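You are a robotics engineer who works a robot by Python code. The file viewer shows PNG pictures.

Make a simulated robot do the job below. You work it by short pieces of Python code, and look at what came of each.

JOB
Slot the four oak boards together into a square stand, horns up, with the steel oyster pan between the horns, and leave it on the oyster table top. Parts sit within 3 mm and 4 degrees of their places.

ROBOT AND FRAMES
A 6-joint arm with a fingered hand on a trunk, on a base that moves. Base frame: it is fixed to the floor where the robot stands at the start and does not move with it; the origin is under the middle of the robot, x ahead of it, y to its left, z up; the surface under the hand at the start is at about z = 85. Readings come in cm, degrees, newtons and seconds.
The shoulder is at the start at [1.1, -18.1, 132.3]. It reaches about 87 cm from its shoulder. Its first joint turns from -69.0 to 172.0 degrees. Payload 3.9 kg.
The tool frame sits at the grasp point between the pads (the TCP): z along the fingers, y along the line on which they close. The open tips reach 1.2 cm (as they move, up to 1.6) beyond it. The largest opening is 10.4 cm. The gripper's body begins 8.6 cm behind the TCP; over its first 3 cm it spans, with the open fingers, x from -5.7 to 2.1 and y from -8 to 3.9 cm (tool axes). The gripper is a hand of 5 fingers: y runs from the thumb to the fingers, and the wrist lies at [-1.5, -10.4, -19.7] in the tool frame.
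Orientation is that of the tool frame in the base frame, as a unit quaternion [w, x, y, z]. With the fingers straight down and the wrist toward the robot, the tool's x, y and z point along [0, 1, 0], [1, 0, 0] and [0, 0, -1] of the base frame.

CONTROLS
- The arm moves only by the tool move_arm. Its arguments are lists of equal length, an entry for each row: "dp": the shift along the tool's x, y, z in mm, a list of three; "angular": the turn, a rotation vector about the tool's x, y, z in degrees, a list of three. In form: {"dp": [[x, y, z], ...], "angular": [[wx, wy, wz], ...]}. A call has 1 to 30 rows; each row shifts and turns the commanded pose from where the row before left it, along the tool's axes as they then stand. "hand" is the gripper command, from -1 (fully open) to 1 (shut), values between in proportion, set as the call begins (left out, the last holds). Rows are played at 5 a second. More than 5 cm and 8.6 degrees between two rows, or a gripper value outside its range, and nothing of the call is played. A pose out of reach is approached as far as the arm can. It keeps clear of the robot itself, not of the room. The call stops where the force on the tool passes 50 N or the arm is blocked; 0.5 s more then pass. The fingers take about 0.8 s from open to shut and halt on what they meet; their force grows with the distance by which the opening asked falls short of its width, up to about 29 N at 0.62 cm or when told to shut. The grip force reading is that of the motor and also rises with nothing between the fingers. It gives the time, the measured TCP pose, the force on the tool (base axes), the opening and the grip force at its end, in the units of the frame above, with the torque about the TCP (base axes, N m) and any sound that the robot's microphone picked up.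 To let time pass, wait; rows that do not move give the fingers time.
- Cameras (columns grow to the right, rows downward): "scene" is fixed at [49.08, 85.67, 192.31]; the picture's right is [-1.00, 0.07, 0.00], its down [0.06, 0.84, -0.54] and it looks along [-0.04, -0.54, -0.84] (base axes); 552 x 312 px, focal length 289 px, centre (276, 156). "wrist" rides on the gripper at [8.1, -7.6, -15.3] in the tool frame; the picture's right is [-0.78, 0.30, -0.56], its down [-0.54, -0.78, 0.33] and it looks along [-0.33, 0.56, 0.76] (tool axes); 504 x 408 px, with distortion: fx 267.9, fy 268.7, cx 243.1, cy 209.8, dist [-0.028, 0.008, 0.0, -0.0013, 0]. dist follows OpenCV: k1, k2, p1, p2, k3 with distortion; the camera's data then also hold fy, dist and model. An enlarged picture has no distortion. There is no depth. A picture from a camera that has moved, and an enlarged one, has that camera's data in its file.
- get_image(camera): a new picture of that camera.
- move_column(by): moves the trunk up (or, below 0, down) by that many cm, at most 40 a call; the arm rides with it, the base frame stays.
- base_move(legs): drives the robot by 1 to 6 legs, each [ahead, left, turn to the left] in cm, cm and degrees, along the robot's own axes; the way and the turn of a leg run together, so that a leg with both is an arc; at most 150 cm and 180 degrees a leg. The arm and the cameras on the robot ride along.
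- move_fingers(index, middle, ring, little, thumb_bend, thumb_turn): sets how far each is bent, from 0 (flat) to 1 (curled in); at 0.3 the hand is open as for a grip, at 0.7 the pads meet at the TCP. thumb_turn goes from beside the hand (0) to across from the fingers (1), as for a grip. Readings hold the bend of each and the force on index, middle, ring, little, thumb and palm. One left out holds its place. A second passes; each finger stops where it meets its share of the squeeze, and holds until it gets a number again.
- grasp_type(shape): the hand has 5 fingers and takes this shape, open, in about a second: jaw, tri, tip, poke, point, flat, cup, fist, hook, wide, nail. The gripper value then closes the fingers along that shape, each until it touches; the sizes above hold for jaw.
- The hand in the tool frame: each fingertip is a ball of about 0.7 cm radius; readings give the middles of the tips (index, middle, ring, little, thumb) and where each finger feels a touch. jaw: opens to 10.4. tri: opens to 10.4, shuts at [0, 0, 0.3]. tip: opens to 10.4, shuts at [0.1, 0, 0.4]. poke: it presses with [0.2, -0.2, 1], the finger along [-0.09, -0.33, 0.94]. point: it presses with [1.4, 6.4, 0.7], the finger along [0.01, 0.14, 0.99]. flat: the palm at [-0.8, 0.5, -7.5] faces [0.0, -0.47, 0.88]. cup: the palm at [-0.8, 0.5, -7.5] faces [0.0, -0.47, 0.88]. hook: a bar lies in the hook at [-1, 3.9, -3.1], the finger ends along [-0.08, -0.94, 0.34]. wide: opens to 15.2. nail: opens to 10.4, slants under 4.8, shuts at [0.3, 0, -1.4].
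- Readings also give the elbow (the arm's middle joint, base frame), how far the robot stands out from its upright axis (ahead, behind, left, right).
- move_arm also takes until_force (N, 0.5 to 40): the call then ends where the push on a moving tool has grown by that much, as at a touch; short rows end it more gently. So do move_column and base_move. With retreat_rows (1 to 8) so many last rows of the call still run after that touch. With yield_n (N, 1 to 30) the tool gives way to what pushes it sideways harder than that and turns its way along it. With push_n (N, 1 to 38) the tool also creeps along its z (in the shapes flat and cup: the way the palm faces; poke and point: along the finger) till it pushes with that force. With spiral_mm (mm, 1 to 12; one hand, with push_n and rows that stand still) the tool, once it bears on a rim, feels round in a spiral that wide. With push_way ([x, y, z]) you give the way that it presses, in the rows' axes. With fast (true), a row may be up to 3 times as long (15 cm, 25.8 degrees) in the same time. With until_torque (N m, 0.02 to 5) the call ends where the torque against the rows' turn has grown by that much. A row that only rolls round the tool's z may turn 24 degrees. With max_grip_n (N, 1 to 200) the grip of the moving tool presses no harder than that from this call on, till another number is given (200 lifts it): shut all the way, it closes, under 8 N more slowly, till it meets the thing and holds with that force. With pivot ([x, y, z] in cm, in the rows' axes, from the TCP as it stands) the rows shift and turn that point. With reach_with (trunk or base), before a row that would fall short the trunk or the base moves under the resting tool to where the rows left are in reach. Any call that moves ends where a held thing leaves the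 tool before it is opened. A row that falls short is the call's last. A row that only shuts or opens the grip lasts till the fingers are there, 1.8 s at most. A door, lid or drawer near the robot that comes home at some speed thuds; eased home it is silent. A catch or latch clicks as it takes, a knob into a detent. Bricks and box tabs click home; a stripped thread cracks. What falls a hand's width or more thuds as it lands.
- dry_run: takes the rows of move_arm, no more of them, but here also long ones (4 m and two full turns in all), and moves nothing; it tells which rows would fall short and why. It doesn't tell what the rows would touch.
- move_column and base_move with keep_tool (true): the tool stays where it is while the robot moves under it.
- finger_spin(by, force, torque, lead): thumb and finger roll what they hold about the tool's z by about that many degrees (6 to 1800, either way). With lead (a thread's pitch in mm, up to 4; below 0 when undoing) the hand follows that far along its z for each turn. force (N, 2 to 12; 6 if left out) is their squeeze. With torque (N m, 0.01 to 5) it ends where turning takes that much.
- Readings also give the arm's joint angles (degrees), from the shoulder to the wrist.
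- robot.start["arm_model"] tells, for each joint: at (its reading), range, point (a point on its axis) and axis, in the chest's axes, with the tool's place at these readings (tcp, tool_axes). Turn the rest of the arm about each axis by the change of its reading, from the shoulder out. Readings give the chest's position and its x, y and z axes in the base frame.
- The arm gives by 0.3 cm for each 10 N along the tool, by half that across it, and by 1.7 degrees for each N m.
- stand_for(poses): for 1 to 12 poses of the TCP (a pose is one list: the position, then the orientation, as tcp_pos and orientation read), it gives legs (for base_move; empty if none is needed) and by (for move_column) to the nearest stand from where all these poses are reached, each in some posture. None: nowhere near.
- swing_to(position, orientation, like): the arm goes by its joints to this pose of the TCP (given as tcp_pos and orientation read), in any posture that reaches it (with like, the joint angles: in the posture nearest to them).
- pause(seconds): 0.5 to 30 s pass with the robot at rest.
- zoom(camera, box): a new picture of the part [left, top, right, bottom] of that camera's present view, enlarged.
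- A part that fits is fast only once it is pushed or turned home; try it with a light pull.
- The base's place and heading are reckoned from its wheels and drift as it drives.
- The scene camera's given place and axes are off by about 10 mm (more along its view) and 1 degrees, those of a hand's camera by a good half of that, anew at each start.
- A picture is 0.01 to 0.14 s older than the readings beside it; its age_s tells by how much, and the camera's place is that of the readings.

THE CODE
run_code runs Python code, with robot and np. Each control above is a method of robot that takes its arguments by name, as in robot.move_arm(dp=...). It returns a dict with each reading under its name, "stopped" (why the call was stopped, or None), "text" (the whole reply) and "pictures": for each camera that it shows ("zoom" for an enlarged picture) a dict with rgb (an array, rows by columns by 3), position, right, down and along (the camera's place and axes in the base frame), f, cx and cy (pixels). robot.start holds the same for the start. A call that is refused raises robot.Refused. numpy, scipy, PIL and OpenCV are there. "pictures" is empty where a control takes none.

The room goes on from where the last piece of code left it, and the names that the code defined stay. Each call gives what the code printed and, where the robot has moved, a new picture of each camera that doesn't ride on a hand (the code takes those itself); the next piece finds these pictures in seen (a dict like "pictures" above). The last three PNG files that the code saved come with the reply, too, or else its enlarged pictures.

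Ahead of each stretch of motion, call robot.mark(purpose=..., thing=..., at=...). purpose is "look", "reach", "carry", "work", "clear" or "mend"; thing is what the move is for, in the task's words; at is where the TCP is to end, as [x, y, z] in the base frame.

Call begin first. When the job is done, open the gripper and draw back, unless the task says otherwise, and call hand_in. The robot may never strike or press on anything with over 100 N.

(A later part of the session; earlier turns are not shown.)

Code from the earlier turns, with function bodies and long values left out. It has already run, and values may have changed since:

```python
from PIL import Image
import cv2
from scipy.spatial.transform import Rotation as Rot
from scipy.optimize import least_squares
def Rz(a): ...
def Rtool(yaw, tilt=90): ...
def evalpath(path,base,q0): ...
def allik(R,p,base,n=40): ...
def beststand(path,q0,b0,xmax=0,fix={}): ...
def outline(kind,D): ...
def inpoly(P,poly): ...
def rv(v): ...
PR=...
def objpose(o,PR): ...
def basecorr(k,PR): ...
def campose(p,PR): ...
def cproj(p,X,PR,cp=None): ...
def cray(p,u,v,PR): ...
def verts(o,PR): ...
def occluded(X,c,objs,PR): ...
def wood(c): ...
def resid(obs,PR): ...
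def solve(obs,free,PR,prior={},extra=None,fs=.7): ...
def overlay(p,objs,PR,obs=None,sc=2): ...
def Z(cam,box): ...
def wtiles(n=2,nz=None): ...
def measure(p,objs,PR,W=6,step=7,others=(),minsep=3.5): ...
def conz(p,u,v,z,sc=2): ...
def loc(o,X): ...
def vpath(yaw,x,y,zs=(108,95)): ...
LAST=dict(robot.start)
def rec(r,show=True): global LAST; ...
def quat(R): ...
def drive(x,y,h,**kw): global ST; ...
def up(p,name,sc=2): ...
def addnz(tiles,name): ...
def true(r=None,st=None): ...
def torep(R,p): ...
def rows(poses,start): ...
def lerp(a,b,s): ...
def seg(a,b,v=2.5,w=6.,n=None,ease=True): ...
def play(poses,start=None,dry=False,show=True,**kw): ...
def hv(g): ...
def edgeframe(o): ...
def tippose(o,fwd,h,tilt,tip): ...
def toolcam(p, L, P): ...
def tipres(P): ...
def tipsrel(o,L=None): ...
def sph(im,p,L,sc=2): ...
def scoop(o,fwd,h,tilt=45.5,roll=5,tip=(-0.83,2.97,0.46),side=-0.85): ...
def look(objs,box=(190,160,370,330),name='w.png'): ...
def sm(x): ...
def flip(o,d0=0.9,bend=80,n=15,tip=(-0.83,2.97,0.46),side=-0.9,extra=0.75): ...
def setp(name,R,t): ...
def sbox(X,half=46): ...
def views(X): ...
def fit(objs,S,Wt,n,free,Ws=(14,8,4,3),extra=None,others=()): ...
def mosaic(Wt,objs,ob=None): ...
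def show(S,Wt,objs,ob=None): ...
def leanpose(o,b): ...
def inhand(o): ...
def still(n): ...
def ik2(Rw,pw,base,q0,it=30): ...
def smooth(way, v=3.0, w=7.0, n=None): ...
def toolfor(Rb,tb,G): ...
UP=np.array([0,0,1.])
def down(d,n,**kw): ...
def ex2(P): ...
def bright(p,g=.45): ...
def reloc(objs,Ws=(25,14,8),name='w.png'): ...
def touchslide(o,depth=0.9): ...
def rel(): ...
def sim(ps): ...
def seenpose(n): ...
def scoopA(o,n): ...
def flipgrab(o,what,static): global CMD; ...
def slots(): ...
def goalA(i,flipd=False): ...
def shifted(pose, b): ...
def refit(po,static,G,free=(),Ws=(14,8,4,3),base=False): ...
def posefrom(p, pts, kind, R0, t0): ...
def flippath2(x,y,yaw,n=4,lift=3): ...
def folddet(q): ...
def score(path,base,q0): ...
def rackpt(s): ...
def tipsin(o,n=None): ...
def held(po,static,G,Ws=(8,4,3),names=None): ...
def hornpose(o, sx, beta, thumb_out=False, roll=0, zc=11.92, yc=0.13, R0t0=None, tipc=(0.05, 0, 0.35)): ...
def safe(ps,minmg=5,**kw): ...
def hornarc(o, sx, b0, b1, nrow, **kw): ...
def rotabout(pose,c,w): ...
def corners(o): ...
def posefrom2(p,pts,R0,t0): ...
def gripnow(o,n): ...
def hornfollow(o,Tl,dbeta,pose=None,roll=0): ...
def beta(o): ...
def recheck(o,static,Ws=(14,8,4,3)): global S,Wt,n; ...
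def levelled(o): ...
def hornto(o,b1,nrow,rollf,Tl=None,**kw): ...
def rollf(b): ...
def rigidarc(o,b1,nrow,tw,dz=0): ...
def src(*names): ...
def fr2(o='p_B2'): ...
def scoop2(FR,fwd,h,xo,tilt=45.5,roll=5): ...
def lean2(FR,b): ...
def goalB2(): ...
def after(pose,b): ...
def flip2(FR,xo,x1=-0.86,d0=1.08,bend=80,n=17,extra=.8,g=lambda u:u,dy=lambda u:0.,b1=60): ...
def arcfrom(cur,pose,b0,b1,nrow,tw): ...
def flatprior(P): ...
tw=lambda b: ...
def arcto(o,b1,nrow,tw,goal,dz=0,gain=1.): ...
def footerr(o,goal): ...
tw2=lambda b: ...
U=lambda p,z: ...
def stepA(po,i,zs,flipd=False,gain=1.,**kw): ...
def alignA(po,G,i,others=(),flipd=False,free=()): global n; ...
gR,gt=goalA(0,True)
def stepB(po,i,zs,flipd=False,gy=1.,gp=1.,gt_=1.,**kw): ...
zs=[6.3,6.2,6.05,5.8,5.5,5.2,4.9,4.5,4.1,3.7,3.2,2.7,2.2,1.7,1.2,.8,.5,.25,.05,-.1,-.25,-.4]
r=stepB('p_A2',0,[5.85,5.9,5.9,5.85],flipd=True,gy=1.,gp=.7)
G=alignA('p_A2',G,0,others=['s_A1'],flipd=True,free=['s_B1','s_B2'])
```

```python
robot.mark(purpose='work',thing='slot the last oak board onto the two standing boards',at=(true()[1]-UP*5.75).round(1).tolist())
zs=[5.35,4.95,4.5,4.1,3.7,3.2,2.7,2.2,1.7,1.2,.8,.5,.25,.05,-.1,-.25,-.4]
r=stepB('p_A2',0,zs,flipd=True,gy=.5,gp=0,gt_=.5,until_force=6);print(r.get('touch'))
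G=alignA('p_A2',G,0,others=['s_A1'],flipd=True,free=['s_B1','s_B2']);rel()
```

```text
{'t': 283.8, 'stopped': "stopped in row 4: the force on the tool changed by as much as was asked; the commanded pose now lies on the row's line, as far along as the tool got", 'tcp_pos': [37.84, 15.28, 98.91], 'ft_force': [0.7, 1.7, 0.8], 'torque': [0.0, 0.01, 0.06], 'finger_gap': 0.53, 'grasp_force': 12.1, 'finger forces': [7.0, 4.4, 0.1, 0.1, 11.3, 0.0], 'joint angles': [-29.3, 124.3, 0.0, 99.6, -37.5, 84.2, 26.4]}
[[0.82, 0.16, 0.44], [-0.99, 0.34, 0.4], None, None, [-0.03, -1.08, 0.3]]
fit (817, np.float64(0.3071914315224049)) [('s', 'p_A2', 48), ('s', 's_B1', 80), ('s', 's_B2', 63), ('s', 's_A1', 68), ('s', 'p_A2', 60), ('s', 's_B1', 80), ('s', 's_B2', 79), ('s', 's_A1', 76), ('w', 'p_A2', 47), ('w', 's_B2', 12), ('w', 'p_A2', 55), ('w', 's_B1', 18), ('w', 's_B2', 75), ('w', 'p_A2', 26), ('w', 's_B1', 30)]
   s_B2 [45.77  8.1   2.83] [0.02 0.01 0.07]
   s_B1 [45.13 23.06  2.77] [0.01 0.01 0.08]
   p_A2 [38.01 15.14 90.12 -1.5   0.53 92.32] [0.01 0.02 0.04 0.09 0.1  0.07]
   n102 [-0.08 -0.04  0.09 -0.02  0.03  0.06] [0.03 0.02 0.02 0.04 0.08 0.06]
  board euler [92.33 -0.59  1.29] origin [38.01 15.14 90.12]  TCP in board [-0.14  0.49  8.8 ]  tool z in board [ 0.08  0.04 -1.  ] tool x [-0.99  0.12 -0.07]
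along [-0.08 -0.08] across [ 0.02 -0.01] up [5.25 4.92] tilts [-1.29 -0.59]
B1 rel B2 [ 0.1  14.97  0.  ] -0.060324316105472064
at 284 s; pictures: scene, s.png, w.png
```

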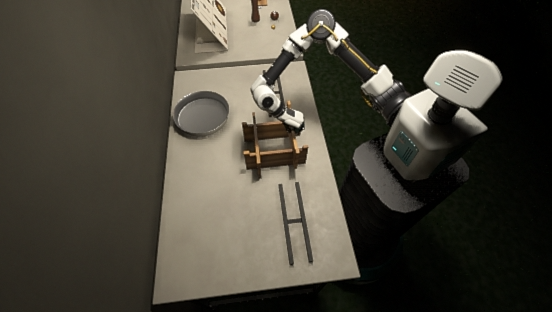

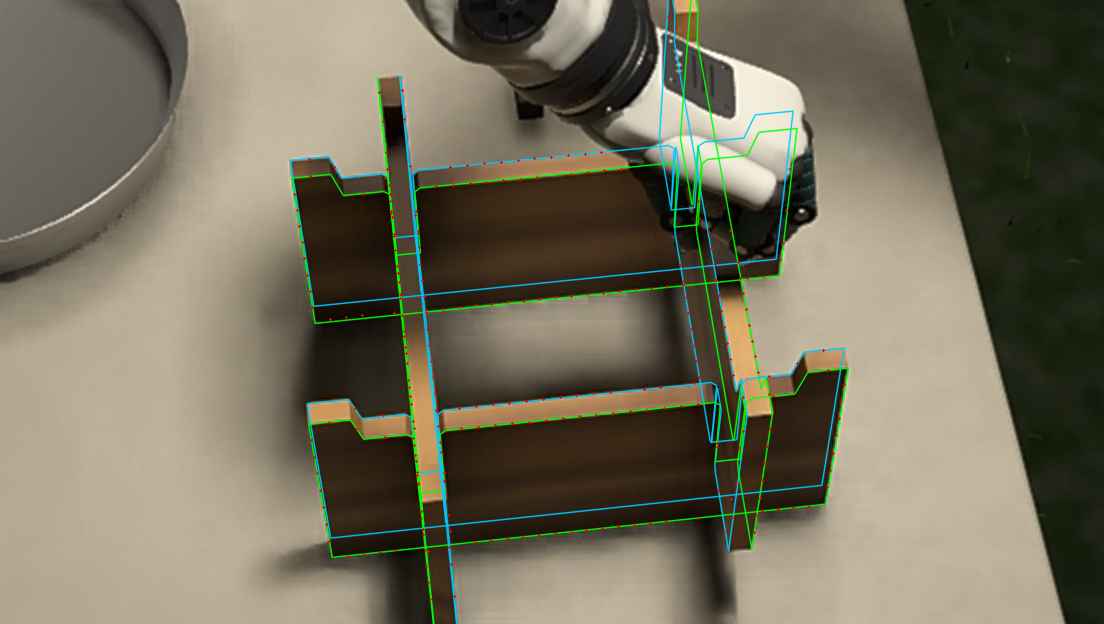

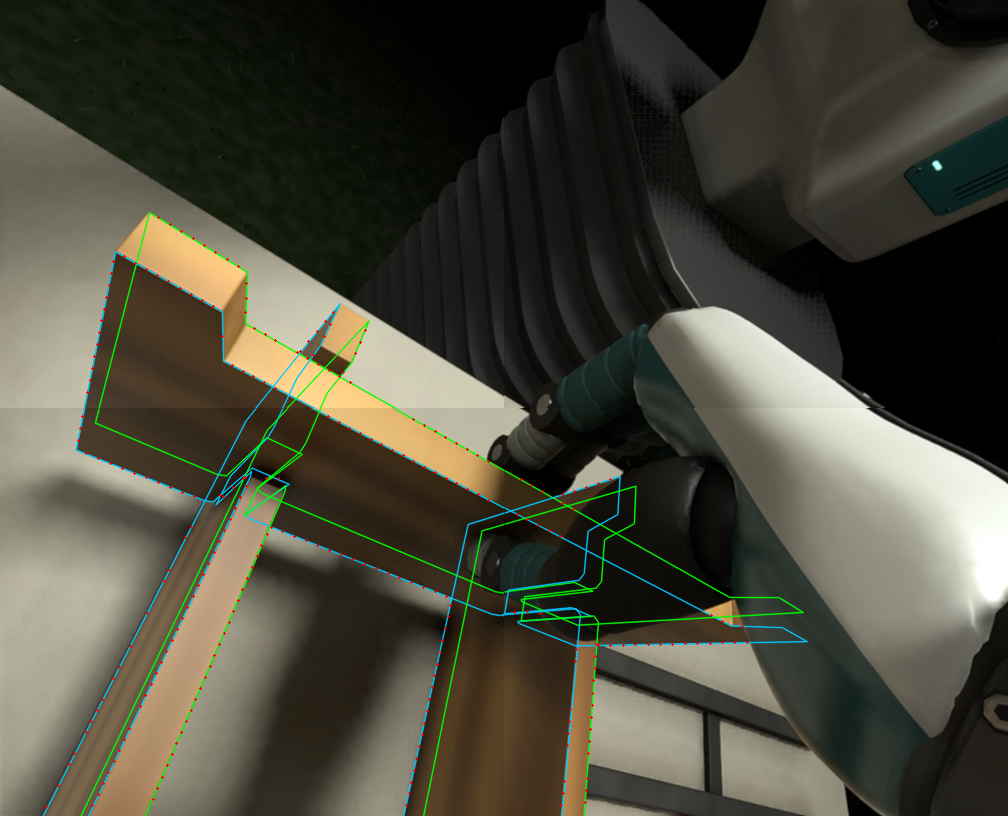

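```python
cur=true();R,t=objpose('p_A2',PR);c=t+R@[0,0,3.]
w=-gR@np.array([0,1.5,0])+UP*1.2
out=[]
for k,z in enumerate([5.1,5.05,4.9,4.7,4.4,4.0,3.6,3.2]):
    u=min(1,(k+1)/2);q=rotabout(cur,c,w*u);out.append((q[0],q[1]+gR[:,0]*.1*u+UP*(gt[2]+z-t[2])))
print((out[1][1]-cur[1]).round(2))
r=safe(out,until_force=7);print(r.get('touch'))
G=alignA('p_A2',G,0,others=['s_A1'],flipd=True,free=['s_B1','s_B2']);rel()
```

```text
[ 0.   -0.06 -0.04]
{'t': 285.8, 'stopped': None, 'tcp_pos': [38.01, 15.21, 96.92], 'ft_force': [-0.9, -1.1, -2.9], 'torque': [-0.03, 0.04, 0.02], 'finger_gap': 0.54, 'grasp_force': 12.4, 'finger forces': [7.0, 4.4, 0.0, 0.0, 10.8, 0.0], 'joint angles': [-32.2, 124.2, 0.0, 99.0, -37.4, 82.0, 23.2]}
[[0.81, 0.06, 0.48], [-0.88, 0.31, 0.44], None, None, [0.12, -0.94, 0.25]]
fit (816, np.float64(0.24356737167401032)) [('s', 'p_A2', 50), ('s', 's_B1', 84), ('s', 's_B2', 51), ('s', 's_A1', 70), ('s', 'p_A2', 64), ('s', 's_B1', 94), ('s', 's_B2', 65), ('s', 's_A1', 82), ('w', 'p_A2', 45), ('w', 's_B2', 19), ('w', 'p_A2', 54), ('w', 's_B1', 16), ('w', 's_B2', 69), ('w', 'p_A2', 25), ('w', 's_B1', 28)]
   s_B2 [45.8   8.07  2.81] [0.02 0.01 0.07]
   s_B1 [45.14 23.11  2.78] [0.01 0.01 0.07]
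   p_A2 [37.91 15.24 88.16  0.41  0.57 92.48] [0.01 0.02 0.03 0.09 0.1  0.07]
   n103 [-0.01 -0.03  0.03  0.02 -0.05  0.04] [0.03 0.02 0.02 0.05 0.08 0.06]
  board euler [92.48  0.62  0.09] origin [37.91 15.24 88.16]  TCP in board [-0.13  0.42  8.76]  tool z in board [ 0.08  0.02 -1.  ] tool x [-0.99  0.1  -0.08]
along [0.02 0.02] across [0. 0.] up [3.14 3.11] tilts [-0.09  0.62]
B1 rel B2 [ 0.08 15.05  0.  ] -0.028103847326757858
at 286 s; pictures: scene, s.png, w.png
```

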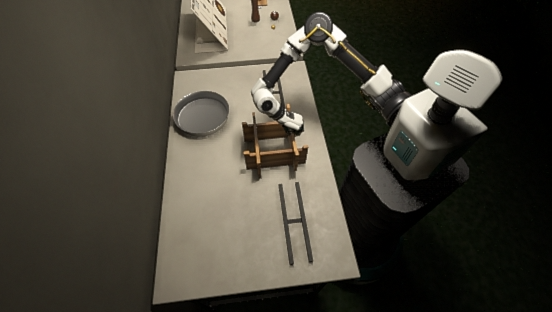

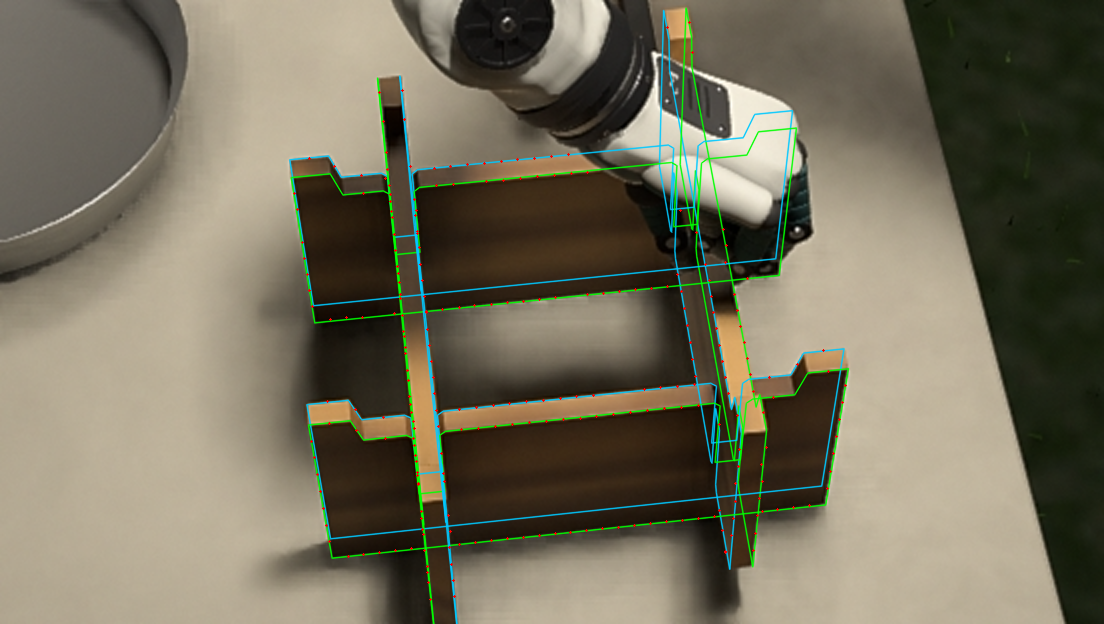

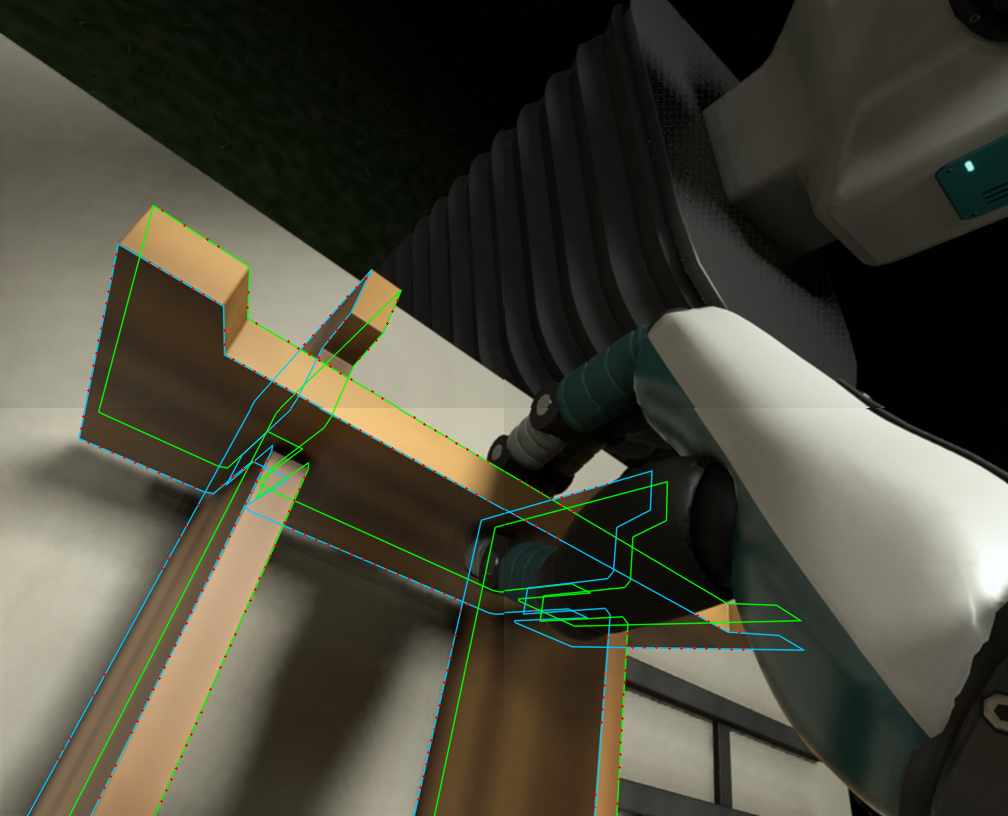

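```python
r=stepB('p_A2',0,[2.7,2.2,1.7,1.2,.8,.5,.25,.05,-.1,-.25,-.4,-.55],flipd=True,gy=0,gp=0,gt_=0,until_force=7);print(r.get('touch'))
G=alignA('p_A2',G,0,others=['s_A1'],flipd=True,free=['s_B1','s_B2']);rel()
```

```text
{'t': 288.7, 'stopped': "stopped in row 12: the force on the tool changed by as much as was asked; the commanded pose now lies on the row's line, as far along as the tool got", 'tcp_pos': [38.03, 15.32, 93.91], 'ft_force': [-0.8, -0.8, 0.7], 'torque': [-0.03, 0.01, 0.02], 'finger_gap': 0.58, 'grasp_force': 12.4, 'finger forces': [6.9, 4.7, 0.0, 0.0, 11.3, 0.0], 'joint angles': [-37.6, 125.1, 0.0, 98.3, -36.8, 77.3, 21.0]}
[[0.86, 0.1, 0.46], [-0.93, 0.36, 0.41], None, None, [0.05, -1.03, 0.3]]
fit (853, np.float64(0.25601292848140567)) [('s', 'p_A2', 43), ('s', 's_B1', 84), ('s', 's_B2', 55), ('s', 's_A1', 68), ('s', 'p_A2', 54), ('s', 's_B1', 121), ('s', 's_B2', 62), ('s', 's_A1', 89), ('w', 'p_A2', 46), ('w', 's_B2', 34), ('w', 'p_A2', 52), ('w', 's_B1', 16), ('w', 's_B2', 73), ('w', 'p_A2', 21), ('w', 's_B1', 35)]
   s_B2 [45.79  8.07  2.78] [0.02 0.01 0.06]
   s_B1 [45.16 23.11  2.78] [0.01 0.01 0.07]
   p_A2 [37.98 15.25 85.01  0.07  0.01 92.35] [0.02 0.02 0.03 0.09 0.1  0.07]
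   n104 [-0.08 -0.03 -0.02 -0.03  0.02  0.05] [0.03 0.02 0.02 0.04 0.08 0.06]
  board euler [92.35  0.05 -0.04] origin [37.98 15.25 85.01]  TCP in board [-0.01  0.37  8.9 ]  tool z in board [ 0.08  0.02 -1.  ] tool x [-0.99  0.09 -0.08]
along [0.02 0.02] across [ 0.   -0.02] up [-0.03 -0.02] tilts [0.04 0.05]
B1 rel B2 [ 0.1  15.05  0.  ] -0.002487086777746672
at 289 s; pictures: scene, s.png, w.png
```

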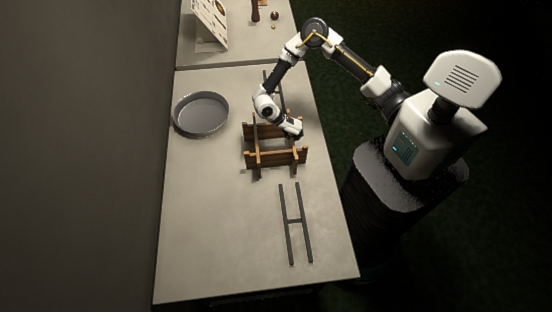

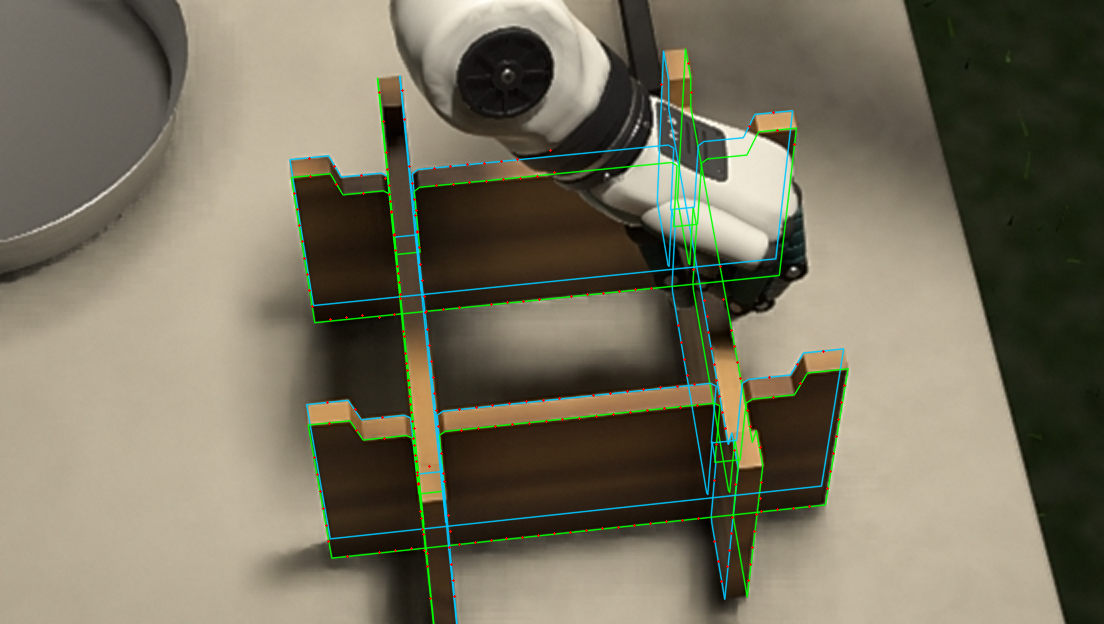

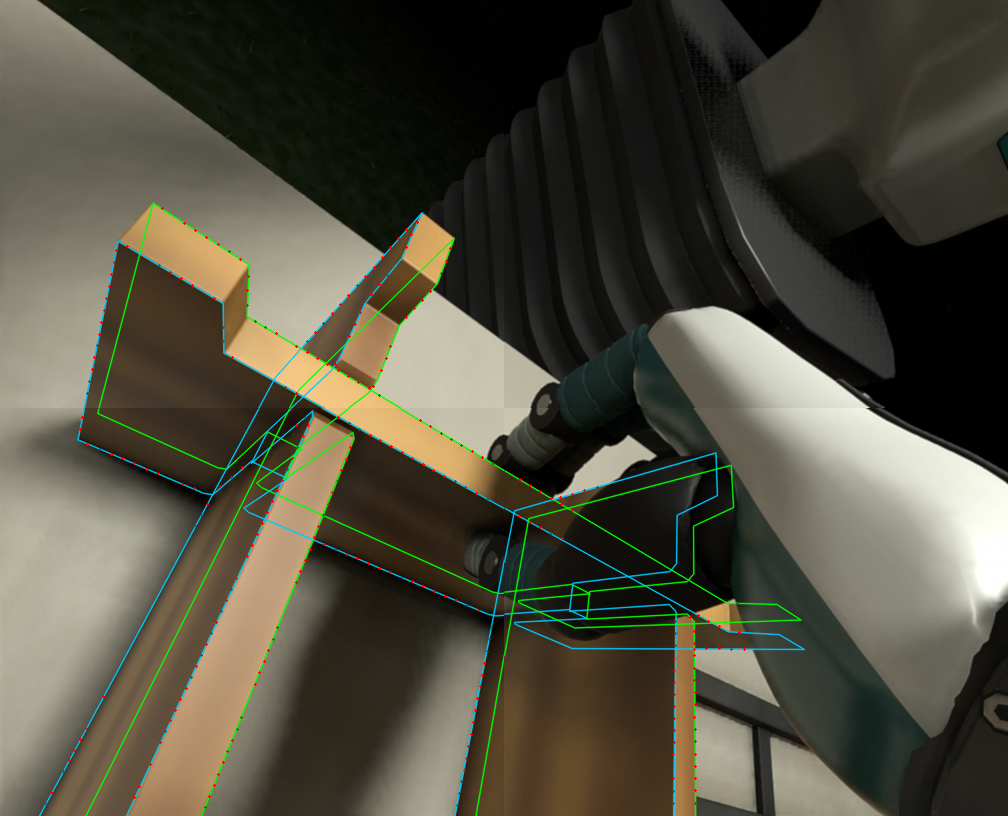

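```python
PR['s_A2']=np.array([37.98,15.25,92.35])
P1=Z('scene',sbox(np.array([79,-5,87.]),46));P2=Z('scene',sbox(np.array([79,-5,87.]),46)+np.array([20,8,-20,-14]))
Image.fromarray(up(P1['rgb'],2) if False else cv2.resize(P1['rgb'],None,fx=2.5,fy=2.5,interpolation=cv2.INTER_CUBIC)).save('p1.png')
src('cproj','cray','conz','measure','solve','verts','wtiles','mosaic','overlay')
```

```text
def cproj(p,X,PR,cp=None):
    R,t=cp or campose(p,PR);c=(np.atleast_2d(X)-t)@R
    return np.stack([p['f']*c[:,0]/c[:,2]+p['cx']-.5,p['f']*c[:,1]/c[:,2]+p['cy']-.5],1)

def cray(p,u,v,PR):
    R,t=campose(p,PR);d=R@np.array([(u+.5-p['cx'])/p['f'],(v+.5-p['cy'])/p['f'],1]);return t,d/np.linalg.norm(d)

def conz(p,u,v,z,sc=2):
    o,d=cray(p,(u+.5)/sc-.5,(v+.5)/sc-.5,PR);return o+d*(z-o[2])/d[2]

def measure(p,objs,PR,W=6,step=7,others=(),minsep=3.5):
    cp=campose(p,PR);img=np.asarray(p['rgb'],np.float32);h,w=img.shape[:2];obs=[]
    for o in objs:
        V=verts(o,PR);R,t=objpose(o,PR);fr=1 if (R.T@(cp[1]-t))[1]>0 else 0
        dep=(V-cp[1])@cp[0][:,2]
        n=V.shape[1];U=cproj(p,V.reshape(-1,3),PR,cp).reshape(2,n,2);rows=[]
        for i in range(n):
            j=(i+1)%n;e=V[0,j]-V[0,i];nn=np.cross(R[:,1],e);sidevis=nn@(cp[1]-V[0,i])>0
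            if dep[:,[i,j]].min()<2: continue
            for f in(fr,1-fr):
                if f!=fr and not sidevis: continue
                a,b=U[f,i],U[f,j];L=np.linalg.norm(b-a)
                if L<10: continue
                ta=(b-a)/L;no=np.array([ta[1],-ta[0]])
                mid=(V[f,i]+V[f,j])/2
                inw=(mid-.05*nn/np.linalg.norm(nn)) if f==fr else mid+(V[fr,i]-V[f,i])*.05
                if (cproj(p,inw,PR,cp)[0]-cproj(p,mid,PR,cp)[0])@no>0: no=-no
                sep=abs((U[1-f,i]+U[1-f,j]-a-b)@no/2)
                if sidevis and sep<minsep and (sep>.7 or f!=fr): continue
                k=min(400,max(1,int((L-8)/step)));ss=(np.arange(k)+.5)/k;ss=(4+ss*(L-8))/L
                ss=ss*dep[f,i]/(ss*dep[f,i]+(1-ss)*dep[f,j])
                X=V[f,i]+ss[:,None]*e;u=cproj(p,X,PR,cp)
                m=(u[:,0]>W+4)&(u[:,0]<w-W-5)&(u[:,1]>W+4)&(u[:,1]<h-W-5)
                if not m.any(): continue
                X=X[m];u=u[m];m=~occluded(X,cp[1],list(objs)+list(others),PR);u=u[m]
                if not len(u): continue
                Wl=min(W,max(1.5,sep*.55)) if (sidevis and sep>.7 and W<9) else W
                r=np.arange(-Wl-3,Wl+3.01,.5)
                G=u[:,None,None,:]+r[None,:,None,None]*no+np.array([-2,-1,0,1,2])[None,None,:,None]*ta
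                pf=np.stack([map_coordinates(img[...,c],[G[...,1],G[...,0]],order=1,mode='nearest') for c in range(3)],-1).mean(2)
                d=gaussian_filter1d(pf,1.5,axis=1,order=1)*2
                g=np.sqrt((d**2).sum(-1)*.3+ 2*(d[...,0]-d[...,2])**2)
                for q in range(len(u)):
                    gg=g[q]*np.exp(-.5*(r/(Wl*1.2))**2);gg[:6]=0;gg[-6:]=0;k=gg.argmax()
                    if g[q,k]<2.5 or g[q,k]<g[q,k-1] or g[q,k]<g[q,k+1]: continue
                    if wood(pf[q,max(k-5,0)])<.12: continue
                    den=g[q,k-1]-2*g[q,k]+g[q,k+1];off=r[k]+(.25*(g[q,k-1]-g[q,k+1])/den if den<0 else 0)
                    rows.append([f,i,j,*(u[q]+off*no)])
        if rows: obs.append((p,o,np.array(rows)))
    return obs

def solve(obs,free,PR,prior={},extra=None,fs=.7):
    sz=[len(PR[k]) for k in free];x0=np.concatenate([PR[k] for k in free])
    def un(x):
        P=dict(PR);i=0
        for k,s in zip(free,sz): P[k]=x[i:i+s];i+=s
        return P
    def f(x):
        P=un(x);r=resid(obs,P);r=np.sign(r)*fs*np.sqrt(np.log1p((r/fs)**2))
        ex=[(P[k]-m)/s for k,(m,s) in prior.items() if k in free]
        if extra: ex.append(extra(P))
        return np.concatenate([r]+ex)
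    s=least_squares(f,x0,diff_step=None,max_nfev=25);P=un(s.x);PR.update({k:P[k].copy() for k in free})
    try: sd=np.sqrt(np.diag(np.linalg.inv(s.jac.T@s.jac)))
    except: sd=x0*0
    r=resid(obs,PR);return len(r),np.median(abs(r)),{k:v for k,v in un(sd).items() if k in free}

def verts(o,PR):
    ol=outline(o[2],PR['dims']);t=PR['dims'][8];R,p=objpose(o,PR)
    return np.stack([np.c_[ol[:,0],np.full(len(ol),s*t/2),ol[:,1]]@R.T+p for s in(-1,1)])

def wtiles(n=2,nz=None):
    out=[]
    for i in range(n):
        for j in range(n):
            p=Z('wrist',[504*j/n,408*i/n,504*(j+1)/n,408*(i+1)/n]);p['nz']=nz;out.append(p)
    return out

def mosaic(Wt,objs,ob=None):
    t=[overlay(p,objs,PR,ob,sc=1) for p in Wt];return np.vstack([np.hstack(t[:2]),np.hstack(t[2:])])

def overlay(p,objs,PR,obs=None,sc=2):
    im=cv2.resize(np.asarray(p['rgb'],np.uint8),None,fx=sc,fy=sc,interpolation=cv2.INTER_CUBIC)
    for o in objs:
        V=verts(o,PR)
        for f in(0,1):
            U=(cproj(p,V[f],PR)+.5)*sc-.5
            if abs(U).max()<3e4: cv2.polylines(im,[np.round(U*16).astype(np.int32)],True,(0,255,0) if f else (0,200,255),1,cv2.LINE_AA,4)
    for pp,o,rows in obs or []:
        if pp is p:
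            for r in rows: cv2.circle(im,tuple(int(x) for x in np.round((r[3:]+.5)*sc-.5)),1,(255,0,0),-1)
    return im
at 289 s; pictures: p1.png
```

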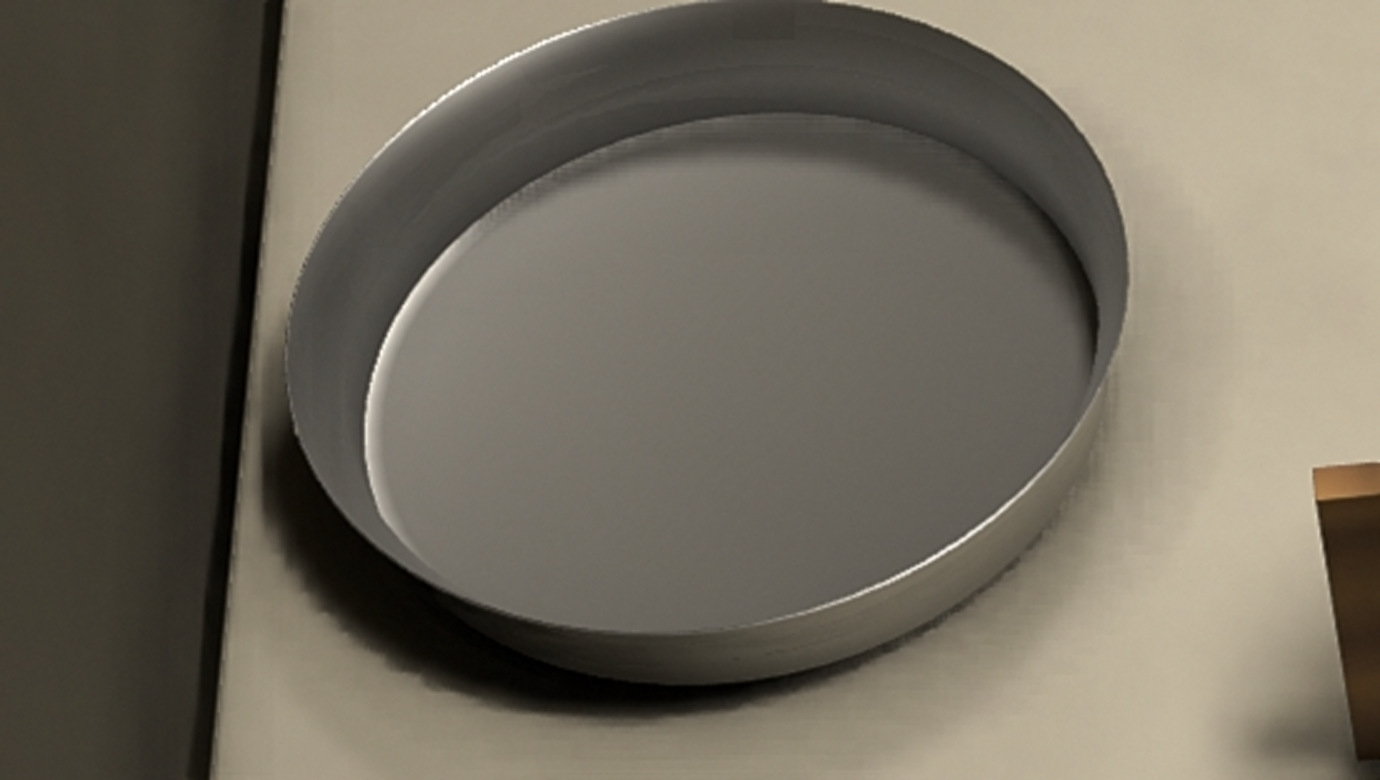

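```python
rimp=np.array([(288,360),(303,270),(360,178),(440,100),(540,42),(660,6),(880,12),(980,50),(1060,112),(1115,200),(1128,280),(1112,370),(1050,465),(950,545),(850,597),(740,626),(640,632),(530,620),(430,582),(340,510),(300,440)])
flp=np.array([(366,440),(374,365),(410,295),(480,222),(560,170),(660,130),(780,112),(880,121),(970,155),(1040,205),(1085,270),(1098,330),(380,515),(405,552)])
botp=np.array([(480,628),(540,661),(620,681),(700,685),(800,672),(900,638),(980,590),(1050,525)])
def cres(p,pts,c,R,z,sc=2.5):
    X=np.array([conz(p,u,v,z,sc) for u,v in pts]);return np.hypot(*(X[:,:2]-c).T)-R
def f(x): return np.r_[cres(P1,rimp,x[:2],x[2],85.03+x[3]),cres(P1,flp,x[:2],x[4],85.03+x[6]),cres(P1,botp,x[:2],x[5],85.03),(x[6]-.2)/3]
s=least_squares(f,[79,-5,13.5,4.5,12.5,12.6,.2]);print(s.x,f(s.x).round(2))
```

```text
[78.52 -7.07 13.17  4.35 11.85 11.93  0.3 ] [-0.05  0.01 -0.09  0.02  0.1   0.09 -0.05 -0.07 -0.1  -0.03  0.02  0.14  0.07 -0.07  0.   -0.01 -0.06  0.01  0.01  0.04  0.02  0.01  0.1   0.04 -0.08 -0.11
 -0.04  0.04  0.09  0.01  0.03  0.01 -0.14  0.08 -0.05 -0.09  0.01  0.   -0.03 -0.03  0.01  0.02  0.1   0.03]
at 289 s; pictures: none, as the robot has not moved
```

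```python
PC=np.array([78.52,-7.07,85.03])
print([conz(P1,u,v,85.03,2.5).round(1) for u,v in((282,10),(255,250),(232,520),(213,770))])
def centre():
    ps_=[objpose(o,PR)[1] for o in('s_A1','s_A2','s_B1','s_B2')];return np.mean(ps_,0)
C=centre();print(C)
def rimpose(c,phi,tilt=56,h=1.3,r=12.3):
    R=Rtool(phi,tilt);e=Rz(phi)@[1,0,0];return R,c+e*r+UP*h-R@np.array([0,0,.35])
import time;t0=time.time()
for phi in (180,150,120,90):
    rp=[torep(*U(rimpose(PC,phi,tl),z)) for z,tl in((7,56),(0,56),(3,50),(14,50))];res=[]
    for by in (-25,-15,-5,5,15,25):
        for h in (10,20,30,40,50):
            bx=-2-.054*by
            mg,qs=score(rp,(bx,by,h,-12),[-35,120,0,70,-40,50,50]);res.append((round(mg,1),round(bx,1),by,h,qs[1].round().tolist(),qs[-1].round().tolist()))
    res.sort(reverse=True);print(phi)
    for x in res[:5]: print('  ',x)
print(time.time()-t0)
```

```text
[array([ 95.3, -25.4,  85. ]), array([ 94.9, -14.3,  85. ]), array([94.3, -2.8, 85. ]), array([93.7,  6.9, 85. ])]
[45.48 15.6  85.03]
180
   (np.float64(16.6), -1.7, -5, 50, [-49.0, 121.0, 0.0, 74.0, -43.0, 50.0, 30.0], [-21.0, 116.0, 0.0, 81.0, -63.0, 67.0, 42.0])
   (np.float64(15.1), -2.8, 15, 40, [-47.0, 111.0, 0.0, 64.0, -47.0, 56.0, 10.0], [-5.0, 100.0, 0.0, 72.0, -79.0, 82.0, 22.0])
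   (np.float64(12.3), -2.3, 5, 40, [-54.0, 125.0, 0.0, 70.0, -36.0, 50.0, 17.0], [-26.0, 120.0, 0.0, 77.0, -56.0, 64.0, 29.0])
   (np.float64(6.8), -1.2, -15, 50, [-59.0, 138.0, 0.0, 70.0, -25.0, 47.0, 29.0], [-37.0, 136.0, 0.0, 77.0, -41.0, 57.0, 41.0])
   (np.float64(6.0), -1.7, -5, 40, [-60.0, 140.0, 0.0, 70.0, -23.0, 47.0, 20.0], [-37.0, 137.0, 0.0, 78.0, -39.0, 56.0, 31.0])
150
   (np.float64(13.2), -2.3, 5, 50, [-53.0, 120.0, 0.0, 66.0, -36.0, 51.0, 50.0], [-26.0, 117.0, 0.0, 72.0, -58.0, 68.0, 64.0])
   (np.float64(8.7), -3.4, 25, 40, [-57.0, 115.0, 0.0, 53.0, -31.0, 58.0, 27.0], [-22.0, 109.0, 0.0, 61.0, -63.0, 74.0, 42.0])
   (np.float64(6.9), -2.8, 15, 40, [-59.0, 125.0, 0.0, 60.0, -27.0, 53.0, 37.0], [-33.0, 123.0, 0.0, 67.0, -49.0, 65.0, 50.0])
   (np.float64(4.5), -1.7, -5, 50, [-61.0, 135.0, 0.0, 63.0, -21.0, 49.0, 52.0], [-40.0, 135.0, 0.0, 69.0, -39.0, 61.0, 65.0])
   (np.float64(2.6), -2.3, 5, 40, [-63.0, 138.0, 0.0, 61.0, -18.0, 50.0, 42.0], [-42.0, 137.0, 0.0, 68.0, -35.0, 60.0, 55.0])
120
   (np.float64(-2.0), -2.8, 15, 50, [-68.0, 121.0, 0.0, 44.0, -16.0, 59.0, 61.0], [-42.0, 121.0, 0.0, 49.0, -43.0, 72.0, 74.0])
   (np.float64(-3.5), -3.4, 25, 50, [-69.0, 112.0, 0.0, 37.0, -15.0, 63.0, 51.0], [-32.0, 110.0, 0.0, 43.0, -54.0, 77.0, 66.0])
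   (np.float64(-6.8), -2.3, 5, 50, [-73.0, 132.0, 0.0, 42.0, -9.0, 59.0, 68.0], [-52.0, 133.0, 0.0, 47.0, -30.0, 70.0, 79.0])
   (np.float64(-13.6), -2.8, 15, 40, [-80.0, 137.0, 0.0, 32.0, -2.0, 64.0, 58.0], [-57.0, 137.0, 0.0, 41.0, -24.0, 71.0, 68.0])
   (np.float64(-17.4), -3.4, 25, 40, [-83.0, 128.0, 0.0, 26.0, -0.0, 68.0, 49.0], [-54.0, 127.0, 0.0, 38.0, -29.0, 73.0, 60.0])
90
   (np.float64(-147.1), -2.8, 15, 50, [-82.0, 129.0, 0.0, 27.0, 3.0, 65.0, 79.0], [-63.0, 130.0, 0.0, 26.0, -19.0, 76.0, 88.0])
   (np.float64(-157.9), -2.3, 5, 50, [-84.0, 138.0, 0.0, 25.0, 4.0, 66.0, 88.0], [-67.0, 139.0, 0.0, 25.0, -14.0, 77.0, 95.0])
   (np.float64(-180.1), -3.4, 25, 50, [-95.0, 122.0, 0.0, 13.0, 12.0, 74.0, 69.0], [-81.0, 124.0, 0.0, 0.0, -6.0, 89.0, 73.0])
   (np.float64(-182.1), -2.8, 15, 40, [-87.0, 142.0, 0.0, 20.0, 6.0, 69.0, 81.0], [-71.0, 143.0, 0.0, 20.0, -11.0, 80.0, 87.0])
   (np.float64(-191.7), -2.3, 5, 40, [-86.0, 150.0, 0.0, 21.0, 5.0, 68.0, 90.0], [-72.0, 151.0, 0.0, 21.0, -9.0, 79.0, 95.0])
8.733904838562012
at 289 s; pictures: none, as the robot has not moved
```

```python
for phi in (182.6,92.6,272.6):
    rp=[torep(*U(rimpose(C+UP*11,phi,tl),z)) for z,tl in((4,50),(0,50),(0,56),(6,56))];res=[]
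    for bx0 in (-2,-8,-14):
      for by in (5,15,25,35,45,55,65):
        for h in (0,10,20,30,40,50):
            bx=bx0-.054*by
            mg,qs=score(rp,(bx,by,h,-12),[-25,120,0,100,-40,50,50]);res.append((round(mg,1),round(bx,1),by,h,qs[0].round().tolist(),qs[1].round().tolist()))
    res.sort(reverse=True);print(phi)
    for x in res[:9]: print('  ',x)
```

```text
182.6
   (np.float64(25.0), -17.0, 55, 10, [-12.0, 111.0, 0.0, 90.0, -69.0, 72.0, 8.0], [-18.0, 110.0, 0.0, 90.0, -70.0, 66.0, 8.0])
   (np.float64(24.7), -11.5, 65, 0, [-18.0, 115.0, 0.0, 82.0, -62.0, 68.0, -10.0], [-24.0, 115.0, 0.0, 83.0, -62.0, 63.0, -10.0])
   (np.float64(18.4), -17.5, 65, 10, [-8.0, 103.0, 0.0, 74.0, -74.0, 80.0, -9.0], [-13.0, 102.0, 0.0, 74.0, -74.0, 74.0, -9.0])
   (np.float64(17.5), -15.9, 35, 20, [-14.0, 126.0, 0.0, 112.0, -65.0, 58.0, 39.0], [-21.0, 126.0, 0.0, 112.0, -68.0, 52.0, 41.0])
   (np.float64(16.7), -11.0, 55, 0, [-19.0, 124.0, 0.0, 98.0, -59.0, 60.0, 5.0], [-25.0, 124.0, 0.0, 98.0, -61.0, 54.0, 6.0])
   (np.float64(15.3), -10.4, 45, 10, [-6.0, 113.0, 0.0, 113.0, -74.0, 70.0, 30.0], [-13.0, 113.0, 0.0, 113.0, -77.0, 63.0, 32.0])
   (np.float64(15.3), -15.3, 25, 30, [-14.0, 130.0, 0.0, 118.0, -64.0, 54.0, 55.0], [-21.0, 131.0, 0.0, 118.0, -68.0, 48.0, 57.0])
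   (np.float64(14.2), -16.4, 45, 10, [-20.0, 128.0, 0.0, 102.0, -58.0, 57.0, 18.0], [-26.0, 128.0, 0.0, 102.0, -60.0, 51.0, 20.0])
   (np.float64(13.9), -17.5, 65, 0, [-35.0, 128.0, 0.0, 71.0, -42.0, 62.0, -20.0], [-39.0, 128.0, 0.0, 71.0, -41.0, 57.0, -20.0])
92.6
   (np.float64(31.4), -17.5, 65, 30, [-26.0, 113.0, 0.0, 60.0, -59.0, 75.0, 90.0], [-31.0, 112.0, 0.0, 61.0, -57.0, 70.0, 90.0])
   (np.float64(29.5), -16.4, 45, 40, [-20.0, 116.0, 0.0, 79.0, -63.0, 73.0, 118.0], [-26.0, 116.0, 0.0, 80.0, -63.0, 67.0, 118.0])
   (np.float64(23.5), -11.5, 65, 20, [-29.0, 123.0, 0.0, 73.0, -53.0, 68.0, 93.0], [-34.0, 123.0, 0.0, 73.0, -52.0, 62.0, 93.0])
   (np.float64(23.4), -17.0, 55, 30, [-31.0, 124.0, 0.0, 71.0, -51.0, 68.0, 101.0], [-36.0, 123.0, 0.0, 71.0, -50.0, 63.0, 101.0])
   (np.float64(21.4), -4.4, 45, 30, [-17.0, 126.0, 0.0, 104.0, -62.0, 64.0, 131.0], [-23.0, 125.0, 0.0, 104.0, -64.0, 58.0, 133.0])
   (np.float64(21.3), -11.0, 55, 30, [-14.0, 112.0, 0.0, 86.0, -70.0, 75.0, 114.0], [-20.0, 111.0, 0.0, 86.0, -70.0, 70.0, 114.0])
   (np.float64(19.6), -3.9, 35, 40, [-17.0, 127.0, 0.0, 107.0, -62.0, 62.0, 144.0], [-23.0, 127.0, 0.0, 107.0, -64.0, 56.0, 146.0])
   (np.float64(18.9), -5.0, 55, 20, [-22.0, 128.0, 0.0, 96.0, -58.0, 62.0, 114.0], [-28.0, 128.0, 0.0, 96.0, -59.0, 56.0, 115.0])
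   (np.float64(18.1), -5.5, 65, 20, [-10.0, 109.0, 0.0, 87.0, -73.0, 78.0, 105.0], [-16.0, 108.0, 0.0, 87.0, -74.0, 72.0, 106.0])
272.6
   (np.float64(30.6), -9.9, 35, 20, [-17.0, 111.0, 0.0, 76.0, -62.0, 75.0, -87.0], [-23.0, 110.0, 0.0, 76.0, -61.0, 69.0, -88.0])
   (np.float64(30.1), -15.3, 25, 30, [-17.0, 110.0, 0.0, 76.0, -63.0, 75.0, -77.0], [-22.0, 110.0, 0.0, 76.0, -62.0, 69.0, -78.0])
   (np.float64(29.1), -4.4, 45, 10, [-24.0, 115.0, 0.0, 70.0, -55.0, 73.0, -102.0], [-29.0, 114.0, 0.0, 71.0, -54.0, 67.0, -103.0])
   (np.float64(25.2), -10.4, 45, 20, [-17.0, 106.0, 0.0, 59.0, -63.0, 81.0, -104.0], [-23.0, 105.0, 0.0, 59.0, -61.0, 75.0, -104.0])
   (np.float64(22.9), -8.3, 5, 40, [-11.0, 114.0, 0.0, 102.0, -67.0, 68.0, -41.0], [-17.0, 114.0, 0.0, 102.0, -69.0, 62.0, -41.0])
   (np.float64(22.4), -8.8, 15, 30, [-15.0, 117.0, 0.0, 97.0, -63.0, 67.0, -57.0], [-21.0, 116.0, 0.0, 97.0, -64.0, 61.0, -57.0])
   (np.float64(22.3), -5.0, 55, 10, [-36.0, 115.0, 0.0, 47.0, -44.0, 77.0, -123.0], [-42.0, 114.0, 0.0, 48.0, -41.0, 72.0, -124.0])
   (np.float64(20.4), -15.9, 35, 20, [-37.0, 124.0, 0.0, 60.0, -40.0, 70.0, -100.0], [-42.0, 123.0, 0.0, 61.0, -38.0, 64.0, -101.0])
   (np.float64(19.9), -3.9, 35, 10, [-23.0, 123.0, 0.0, 86.0, -53.0, 65.0, -88.0], [-29.0, 122.0, 0.0, 86.0, -53.0, 59.0, -88.0])
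at 289 s; pictures: none, as the robot has not moved
```

```python
for dz in(-12,-20,-28):
  for phi in (180,195):
    rp=[torep(*U(rimpose(PC,phi,tl),z)) for z,tl in((7,56),(0,56),(3,50),(14,50))];res=[]
    for by in (0,7,14,21,28,35):
        for h in (20,25,30,35,40):
            bx=-2.5-.054*by
            mg,qs=score(rp,(bx,by,h,dz),[-35,120,0,70,-40,50,50]);res.append((round(mg,1),round(bx,1),by,h,qs[1].round().tolist(),qs[-1].round().tolist()))
    res.sort(reverse=True);print(dz,phi)
    for hh in(20,25,30,35,40): print('  ',[x for x in res if x[3]==hh][0])
print(robot.start['text'][:900])
T1=Z('scene',[300,110,500,312]);Image.fromarray(bright(cv2.resize(T1['rgb'],None,fx=2,fy=2,interpolation=cv2.INTER_CUBIC))).save('t.png')
```

```text
-12 180
   (np.float64(-4.5), -3.3, 14, 20, [-70.0, 148.0, 0.0, 51.0, -11.0, 56.0, -4.0], [-49.0, 146.0, 0.0, 63.0, -23.0, 59.0, 3.0])
   (np.float64(-0.5), -3.3, 14, 25, [-67.0, 141.0, 0.0, 56.0, -16.0, 54.0, -2.0], [-44.0, 138.0, 0.0, 66.0, -32.0, 59.0, 7.0])
   (np.float64(3.8), -3.3, 14, 30, [-62.0, 133.0, 0.0, 60.0, -23.0, 53.0, 1.0], [-37.0, 129.0, 0.0, 68.0, -42.0, 61.0, 12.0])
   (np.float64(9.5), -3.6, 21, 35, [-56.0, 117.0, 0.0, 56.0, -34.0, 57.0, -3.0], [-21.0, 109.0, 0.0, 64.0, -63.0, 73.0, 10.0])
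   (np.float64(16.7), -3.3, 14, 40, [-49.0, 114.0, 0.0, 64.0, -44.0, 55.0, 9.0], [-12.0, 104.0, 0.0, 72.0, -73.0, 77.0, 22.0])
-12 195
   (np.float64(-5.0), -2.9, 7, 20, [-70.0, 152.0, 0.0, 53.0, -11.0, 55.0, -16.0], [-49.0, 149.0, 0.0, 64.0, -21.0, 58.0, -10.0])
   (np.float64(-0.7), -2.9, 7, 25, [-66.0, 144.0, 0.0, 58.0, -16.0, 53.0, -14.0], [-44.0, 140.0, 0.0, 68.0, -29.0, 58.0, -6.0])
   (np.float64(3.9), -3.3, 14, 30, [-62.0, 129.0, 0.0, 57.0, -25.0, 54.0, -17.0], [-35.0, 123.0, 0.0, 65.0, -45.0, 64.0, -7.0])
   (np.float64(9.9), -3.3, 14, 35, [-56.0, 120.0, 0.0, 59.0, -35.0, 55.0, -14.0], [-23.0, 112.0, 0.0, 67.0, -59.0, 70.0, -2.0])
   (np.float64(15.1), -2.9, 7, 40, [-51.0, 118.0, 0.0, 66.0, -42.0, 54.0, -3.0], [-17.0, 109.0, 0.0, 73.0, -67.0, 72.0, 9.0])
-20 180
   (np.float64(4.9), -3.6, 21, 20, [-61.0, 141.0, 0.0, 48.0, -18.0, 66.0, -8.0], [-42.0, 140.0, 0.0, 53.0, -28.0, 72.0, -3.0])
   (np.float64(10.4), -3.6, 21, 25, [-56.0, 133.0, 0.0, 53.0, -26.0, 65.0, -5.0], [-35.0, 132.0, 0.0, 57.0, -37.0, 73.0, 0.0])
   (np.float64(17.0), -3.6, 21, 30, [-49.0, 124.0, 0.0, 56.0, -35.0, 65.0, -2.0], [-27.0, 124.0, 0.0, 59.0, -47.0, 76.0, 4.0])
   (np.float64(26.2), -3.6, 21, 35, [-40.0, 114.0, 0.0, 58.0, -47.0, 68.0, 2.0], [-14.0, 114.0, 0.0, 61.0, -61.0, 82.0, 8.0])
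   (np.float64(25.7), -2.9, 7, 40, [-39.0, 121.0, 0.0, 70.0, -46.0, 62.0, 19.0], [-17.0, 121.0, 0.0, 73.0, -56.0, 76.0, 25.0])
-20 195
   (np.float64(3.2), -3.6, 21, 20, [-63.0, 138.0, 0.0, 43.0, -19.0, 68.0, -27.0], [-43.0, 136.0, 0.0, 48.0, -28.0, 75.0, -24.0])
   (np.float64(11.1), -3.3, 14, 25, [-55.0, 136.0, 0.0, 56.0, -26.0, 63.0, -16.0], [-35.0, 134.0, 0.0, 59.0, -35.0, 72.0, -12.0])
   (np.float64(17.2), -3.3, 14, 30, [-49.0, 127.0, 0.0, 59.0, -35.0, 63.0, -13.0], [-27.0, 126.0, 0.0, 62.0, -45.0, 74.0, -8.0])
   (np.float64(25.5), -3.3, 14, 35, [-41.0, 117.0, 0.0, 61.0, -46.0, 66.0, -9.0], [-16.0, 116.0, 0.0, 64.0, -58.0, 80.0, -4.0])
   (np.float64(28.8), -2.9, 7, 40, [-35.0, 115.0, 0.0, 68.0, -53.0, 66.0, 2.0], [-10.0, 114.0, 0.0, 71.0, -64.0, 81.0, 7.0])
-28 180
   (np.float64(3.9), -3.6, 21, 20, [-53.0, 141.0, 0.0, 47.0, -22.0, 75.0, -7.0], [-39.0, 143.0, 0.0, 44.0, -26.0, 84.0, -6.0])
   (np.float64(11.0), -3.6, 21, 25, [-46.0, 133.0, 0.0, 51.0, -30.0, 74.0, -4.0], [-32.0, 136.0, 0.0, 48.0, -34.0, 84.0, -3.0])
   (np.float64(18.4), -3.6, 21, 30, [-39.0, 125.0, 0.0, 54.0, -40.0, 75.0, -0.0], [-24.0, 129.0, 0.0, 51.0, -44.0, 86.0, 1.0])
   (np.float64(25.0), -3.6, 21, 35, [-28.0, 115.0, 0.0, 56.0, -52.0, 79.0, 4.0], [-14.0, 121.0, 0.0, 54.0, -56.0, 90.0, 4.0])
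   (np.float64(23.9), -3.3, 14, 40, [-20.0, 112.0, 0.0, 65.0, -60.0, 80.0, 16.0], [-6.0, 119.0, 0.0, 62.0, -61.0, 91.0, 16.0])
-28 195
   (np.float64(7.0), -3.6, 21, 20, [-54.0, 138.0, 0.0, 42.0, -23.0, 77.0, -26.0], [-41.0, 140.0, 0.0, 37.0, -26.0, 87.0, -26.0])
   (np.float64(14.4), -3.6, 21, 25, [-47.0, 130.0, 0.0, 46.0, -31.0, 76.0, -23.0], [-33.0, 133.0, 0.0, 42.0, -35.0, 87.0, -23.0])
   (np.float64(19.6), -3.6, 21, 30, [-39.0, 122.0, 0.0, 50.0, -42.0, 78.0, -20.0], [-24.0, 125.0, 0.0, 45.0, -45.0, 89.0, -20.0])
   (np.float64(24.3), -3.3, 14, 35, [-29.0, 118.0, 0.0, 60.0, -51.0, 77.0, -7.0], [-15.0, 123.0, 0.0, 57.0, -53.0, 88.0, -8.0])
   (np.float64(25.8), -2.9, 7, 40, [-23.0, 116.0, 0.0, 67.0, -56.0, 77.0, 4.0], [-9.0, 121.0, 0.0, 64.0, -57.0, 89.0, 3.0])
t: 0.0
tcp_pos: [47.82, -31.57, 106.55]
orientation: [-0.001, 0.707, 0.707, 0.001]
ft_force: [-0.2, -0.7, 0.9]
torque: [-0.02, 0.01, 0.01]
finger_gap: 10.36
grasp_force: 0.1
shape: jaw
bend: [0.3, 0.3, 0.3, 0.3, 0.3, 0.97]
finger forces: [0.1, 0.1, 0.0, 0.0, 0.0, 0.0]
fingertips: [[0.56, 5.78, 0.3], [-1.09, 5.88, 0.39], [-2.83, 5.91, 0.02], [-4.29, 5.67, -1.88], [-0.01, -5.98, 0.21]]
joint angles: [-38.3, 127.7, 0.0, 121.0, 28.3, -24.8, 102.4]
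elbow: [15.97, -44.31, 146.31]
trunk travel left (down, up): [-42.5, 3.2]
robot x, y, heading: [0.14, -0.03, -0.1]
stands out: [55.5, 28.4, 28.4, 52.8]
chest position: [-2.7, -0.45, 132.15]
chest axes: [[1.0, 0.0, -0.0042], [0.0, 1.0, 0.0034], [0.0042, -0.0034, 1.0]]
Traceback (most recent call last):
  File "code159", line 11, in <module>
    T1=Z('scene',[300,110,500,312]);Image.fromarray(bright(cv2.resize(T1['rgb'],None,fx=2,fy=2,interpolation=cv2.INTER_CUBIC))).save('t.png')
                                                    ~~~~~~^^^^^^^^^^^^^^^^^^^^^^^^^^^^^^^^^^^^^^^^^^^^^^^^^^^^^^^^^^^^^^^^^^^^
  File "code34", line 7, in bright
    def bright(p,g=.45): return (255*(np.asarray(p['rgb'])/255.)**g).astype(np.uint8)
                                                 ~^^^^^^^
IndexError: only integers, slices (`:`), ellipsis (`...`), numpy.newaxis (`None`) and integer or boolean arrays are valid indices
at 289 s; pictures: 894_zoom.png
```

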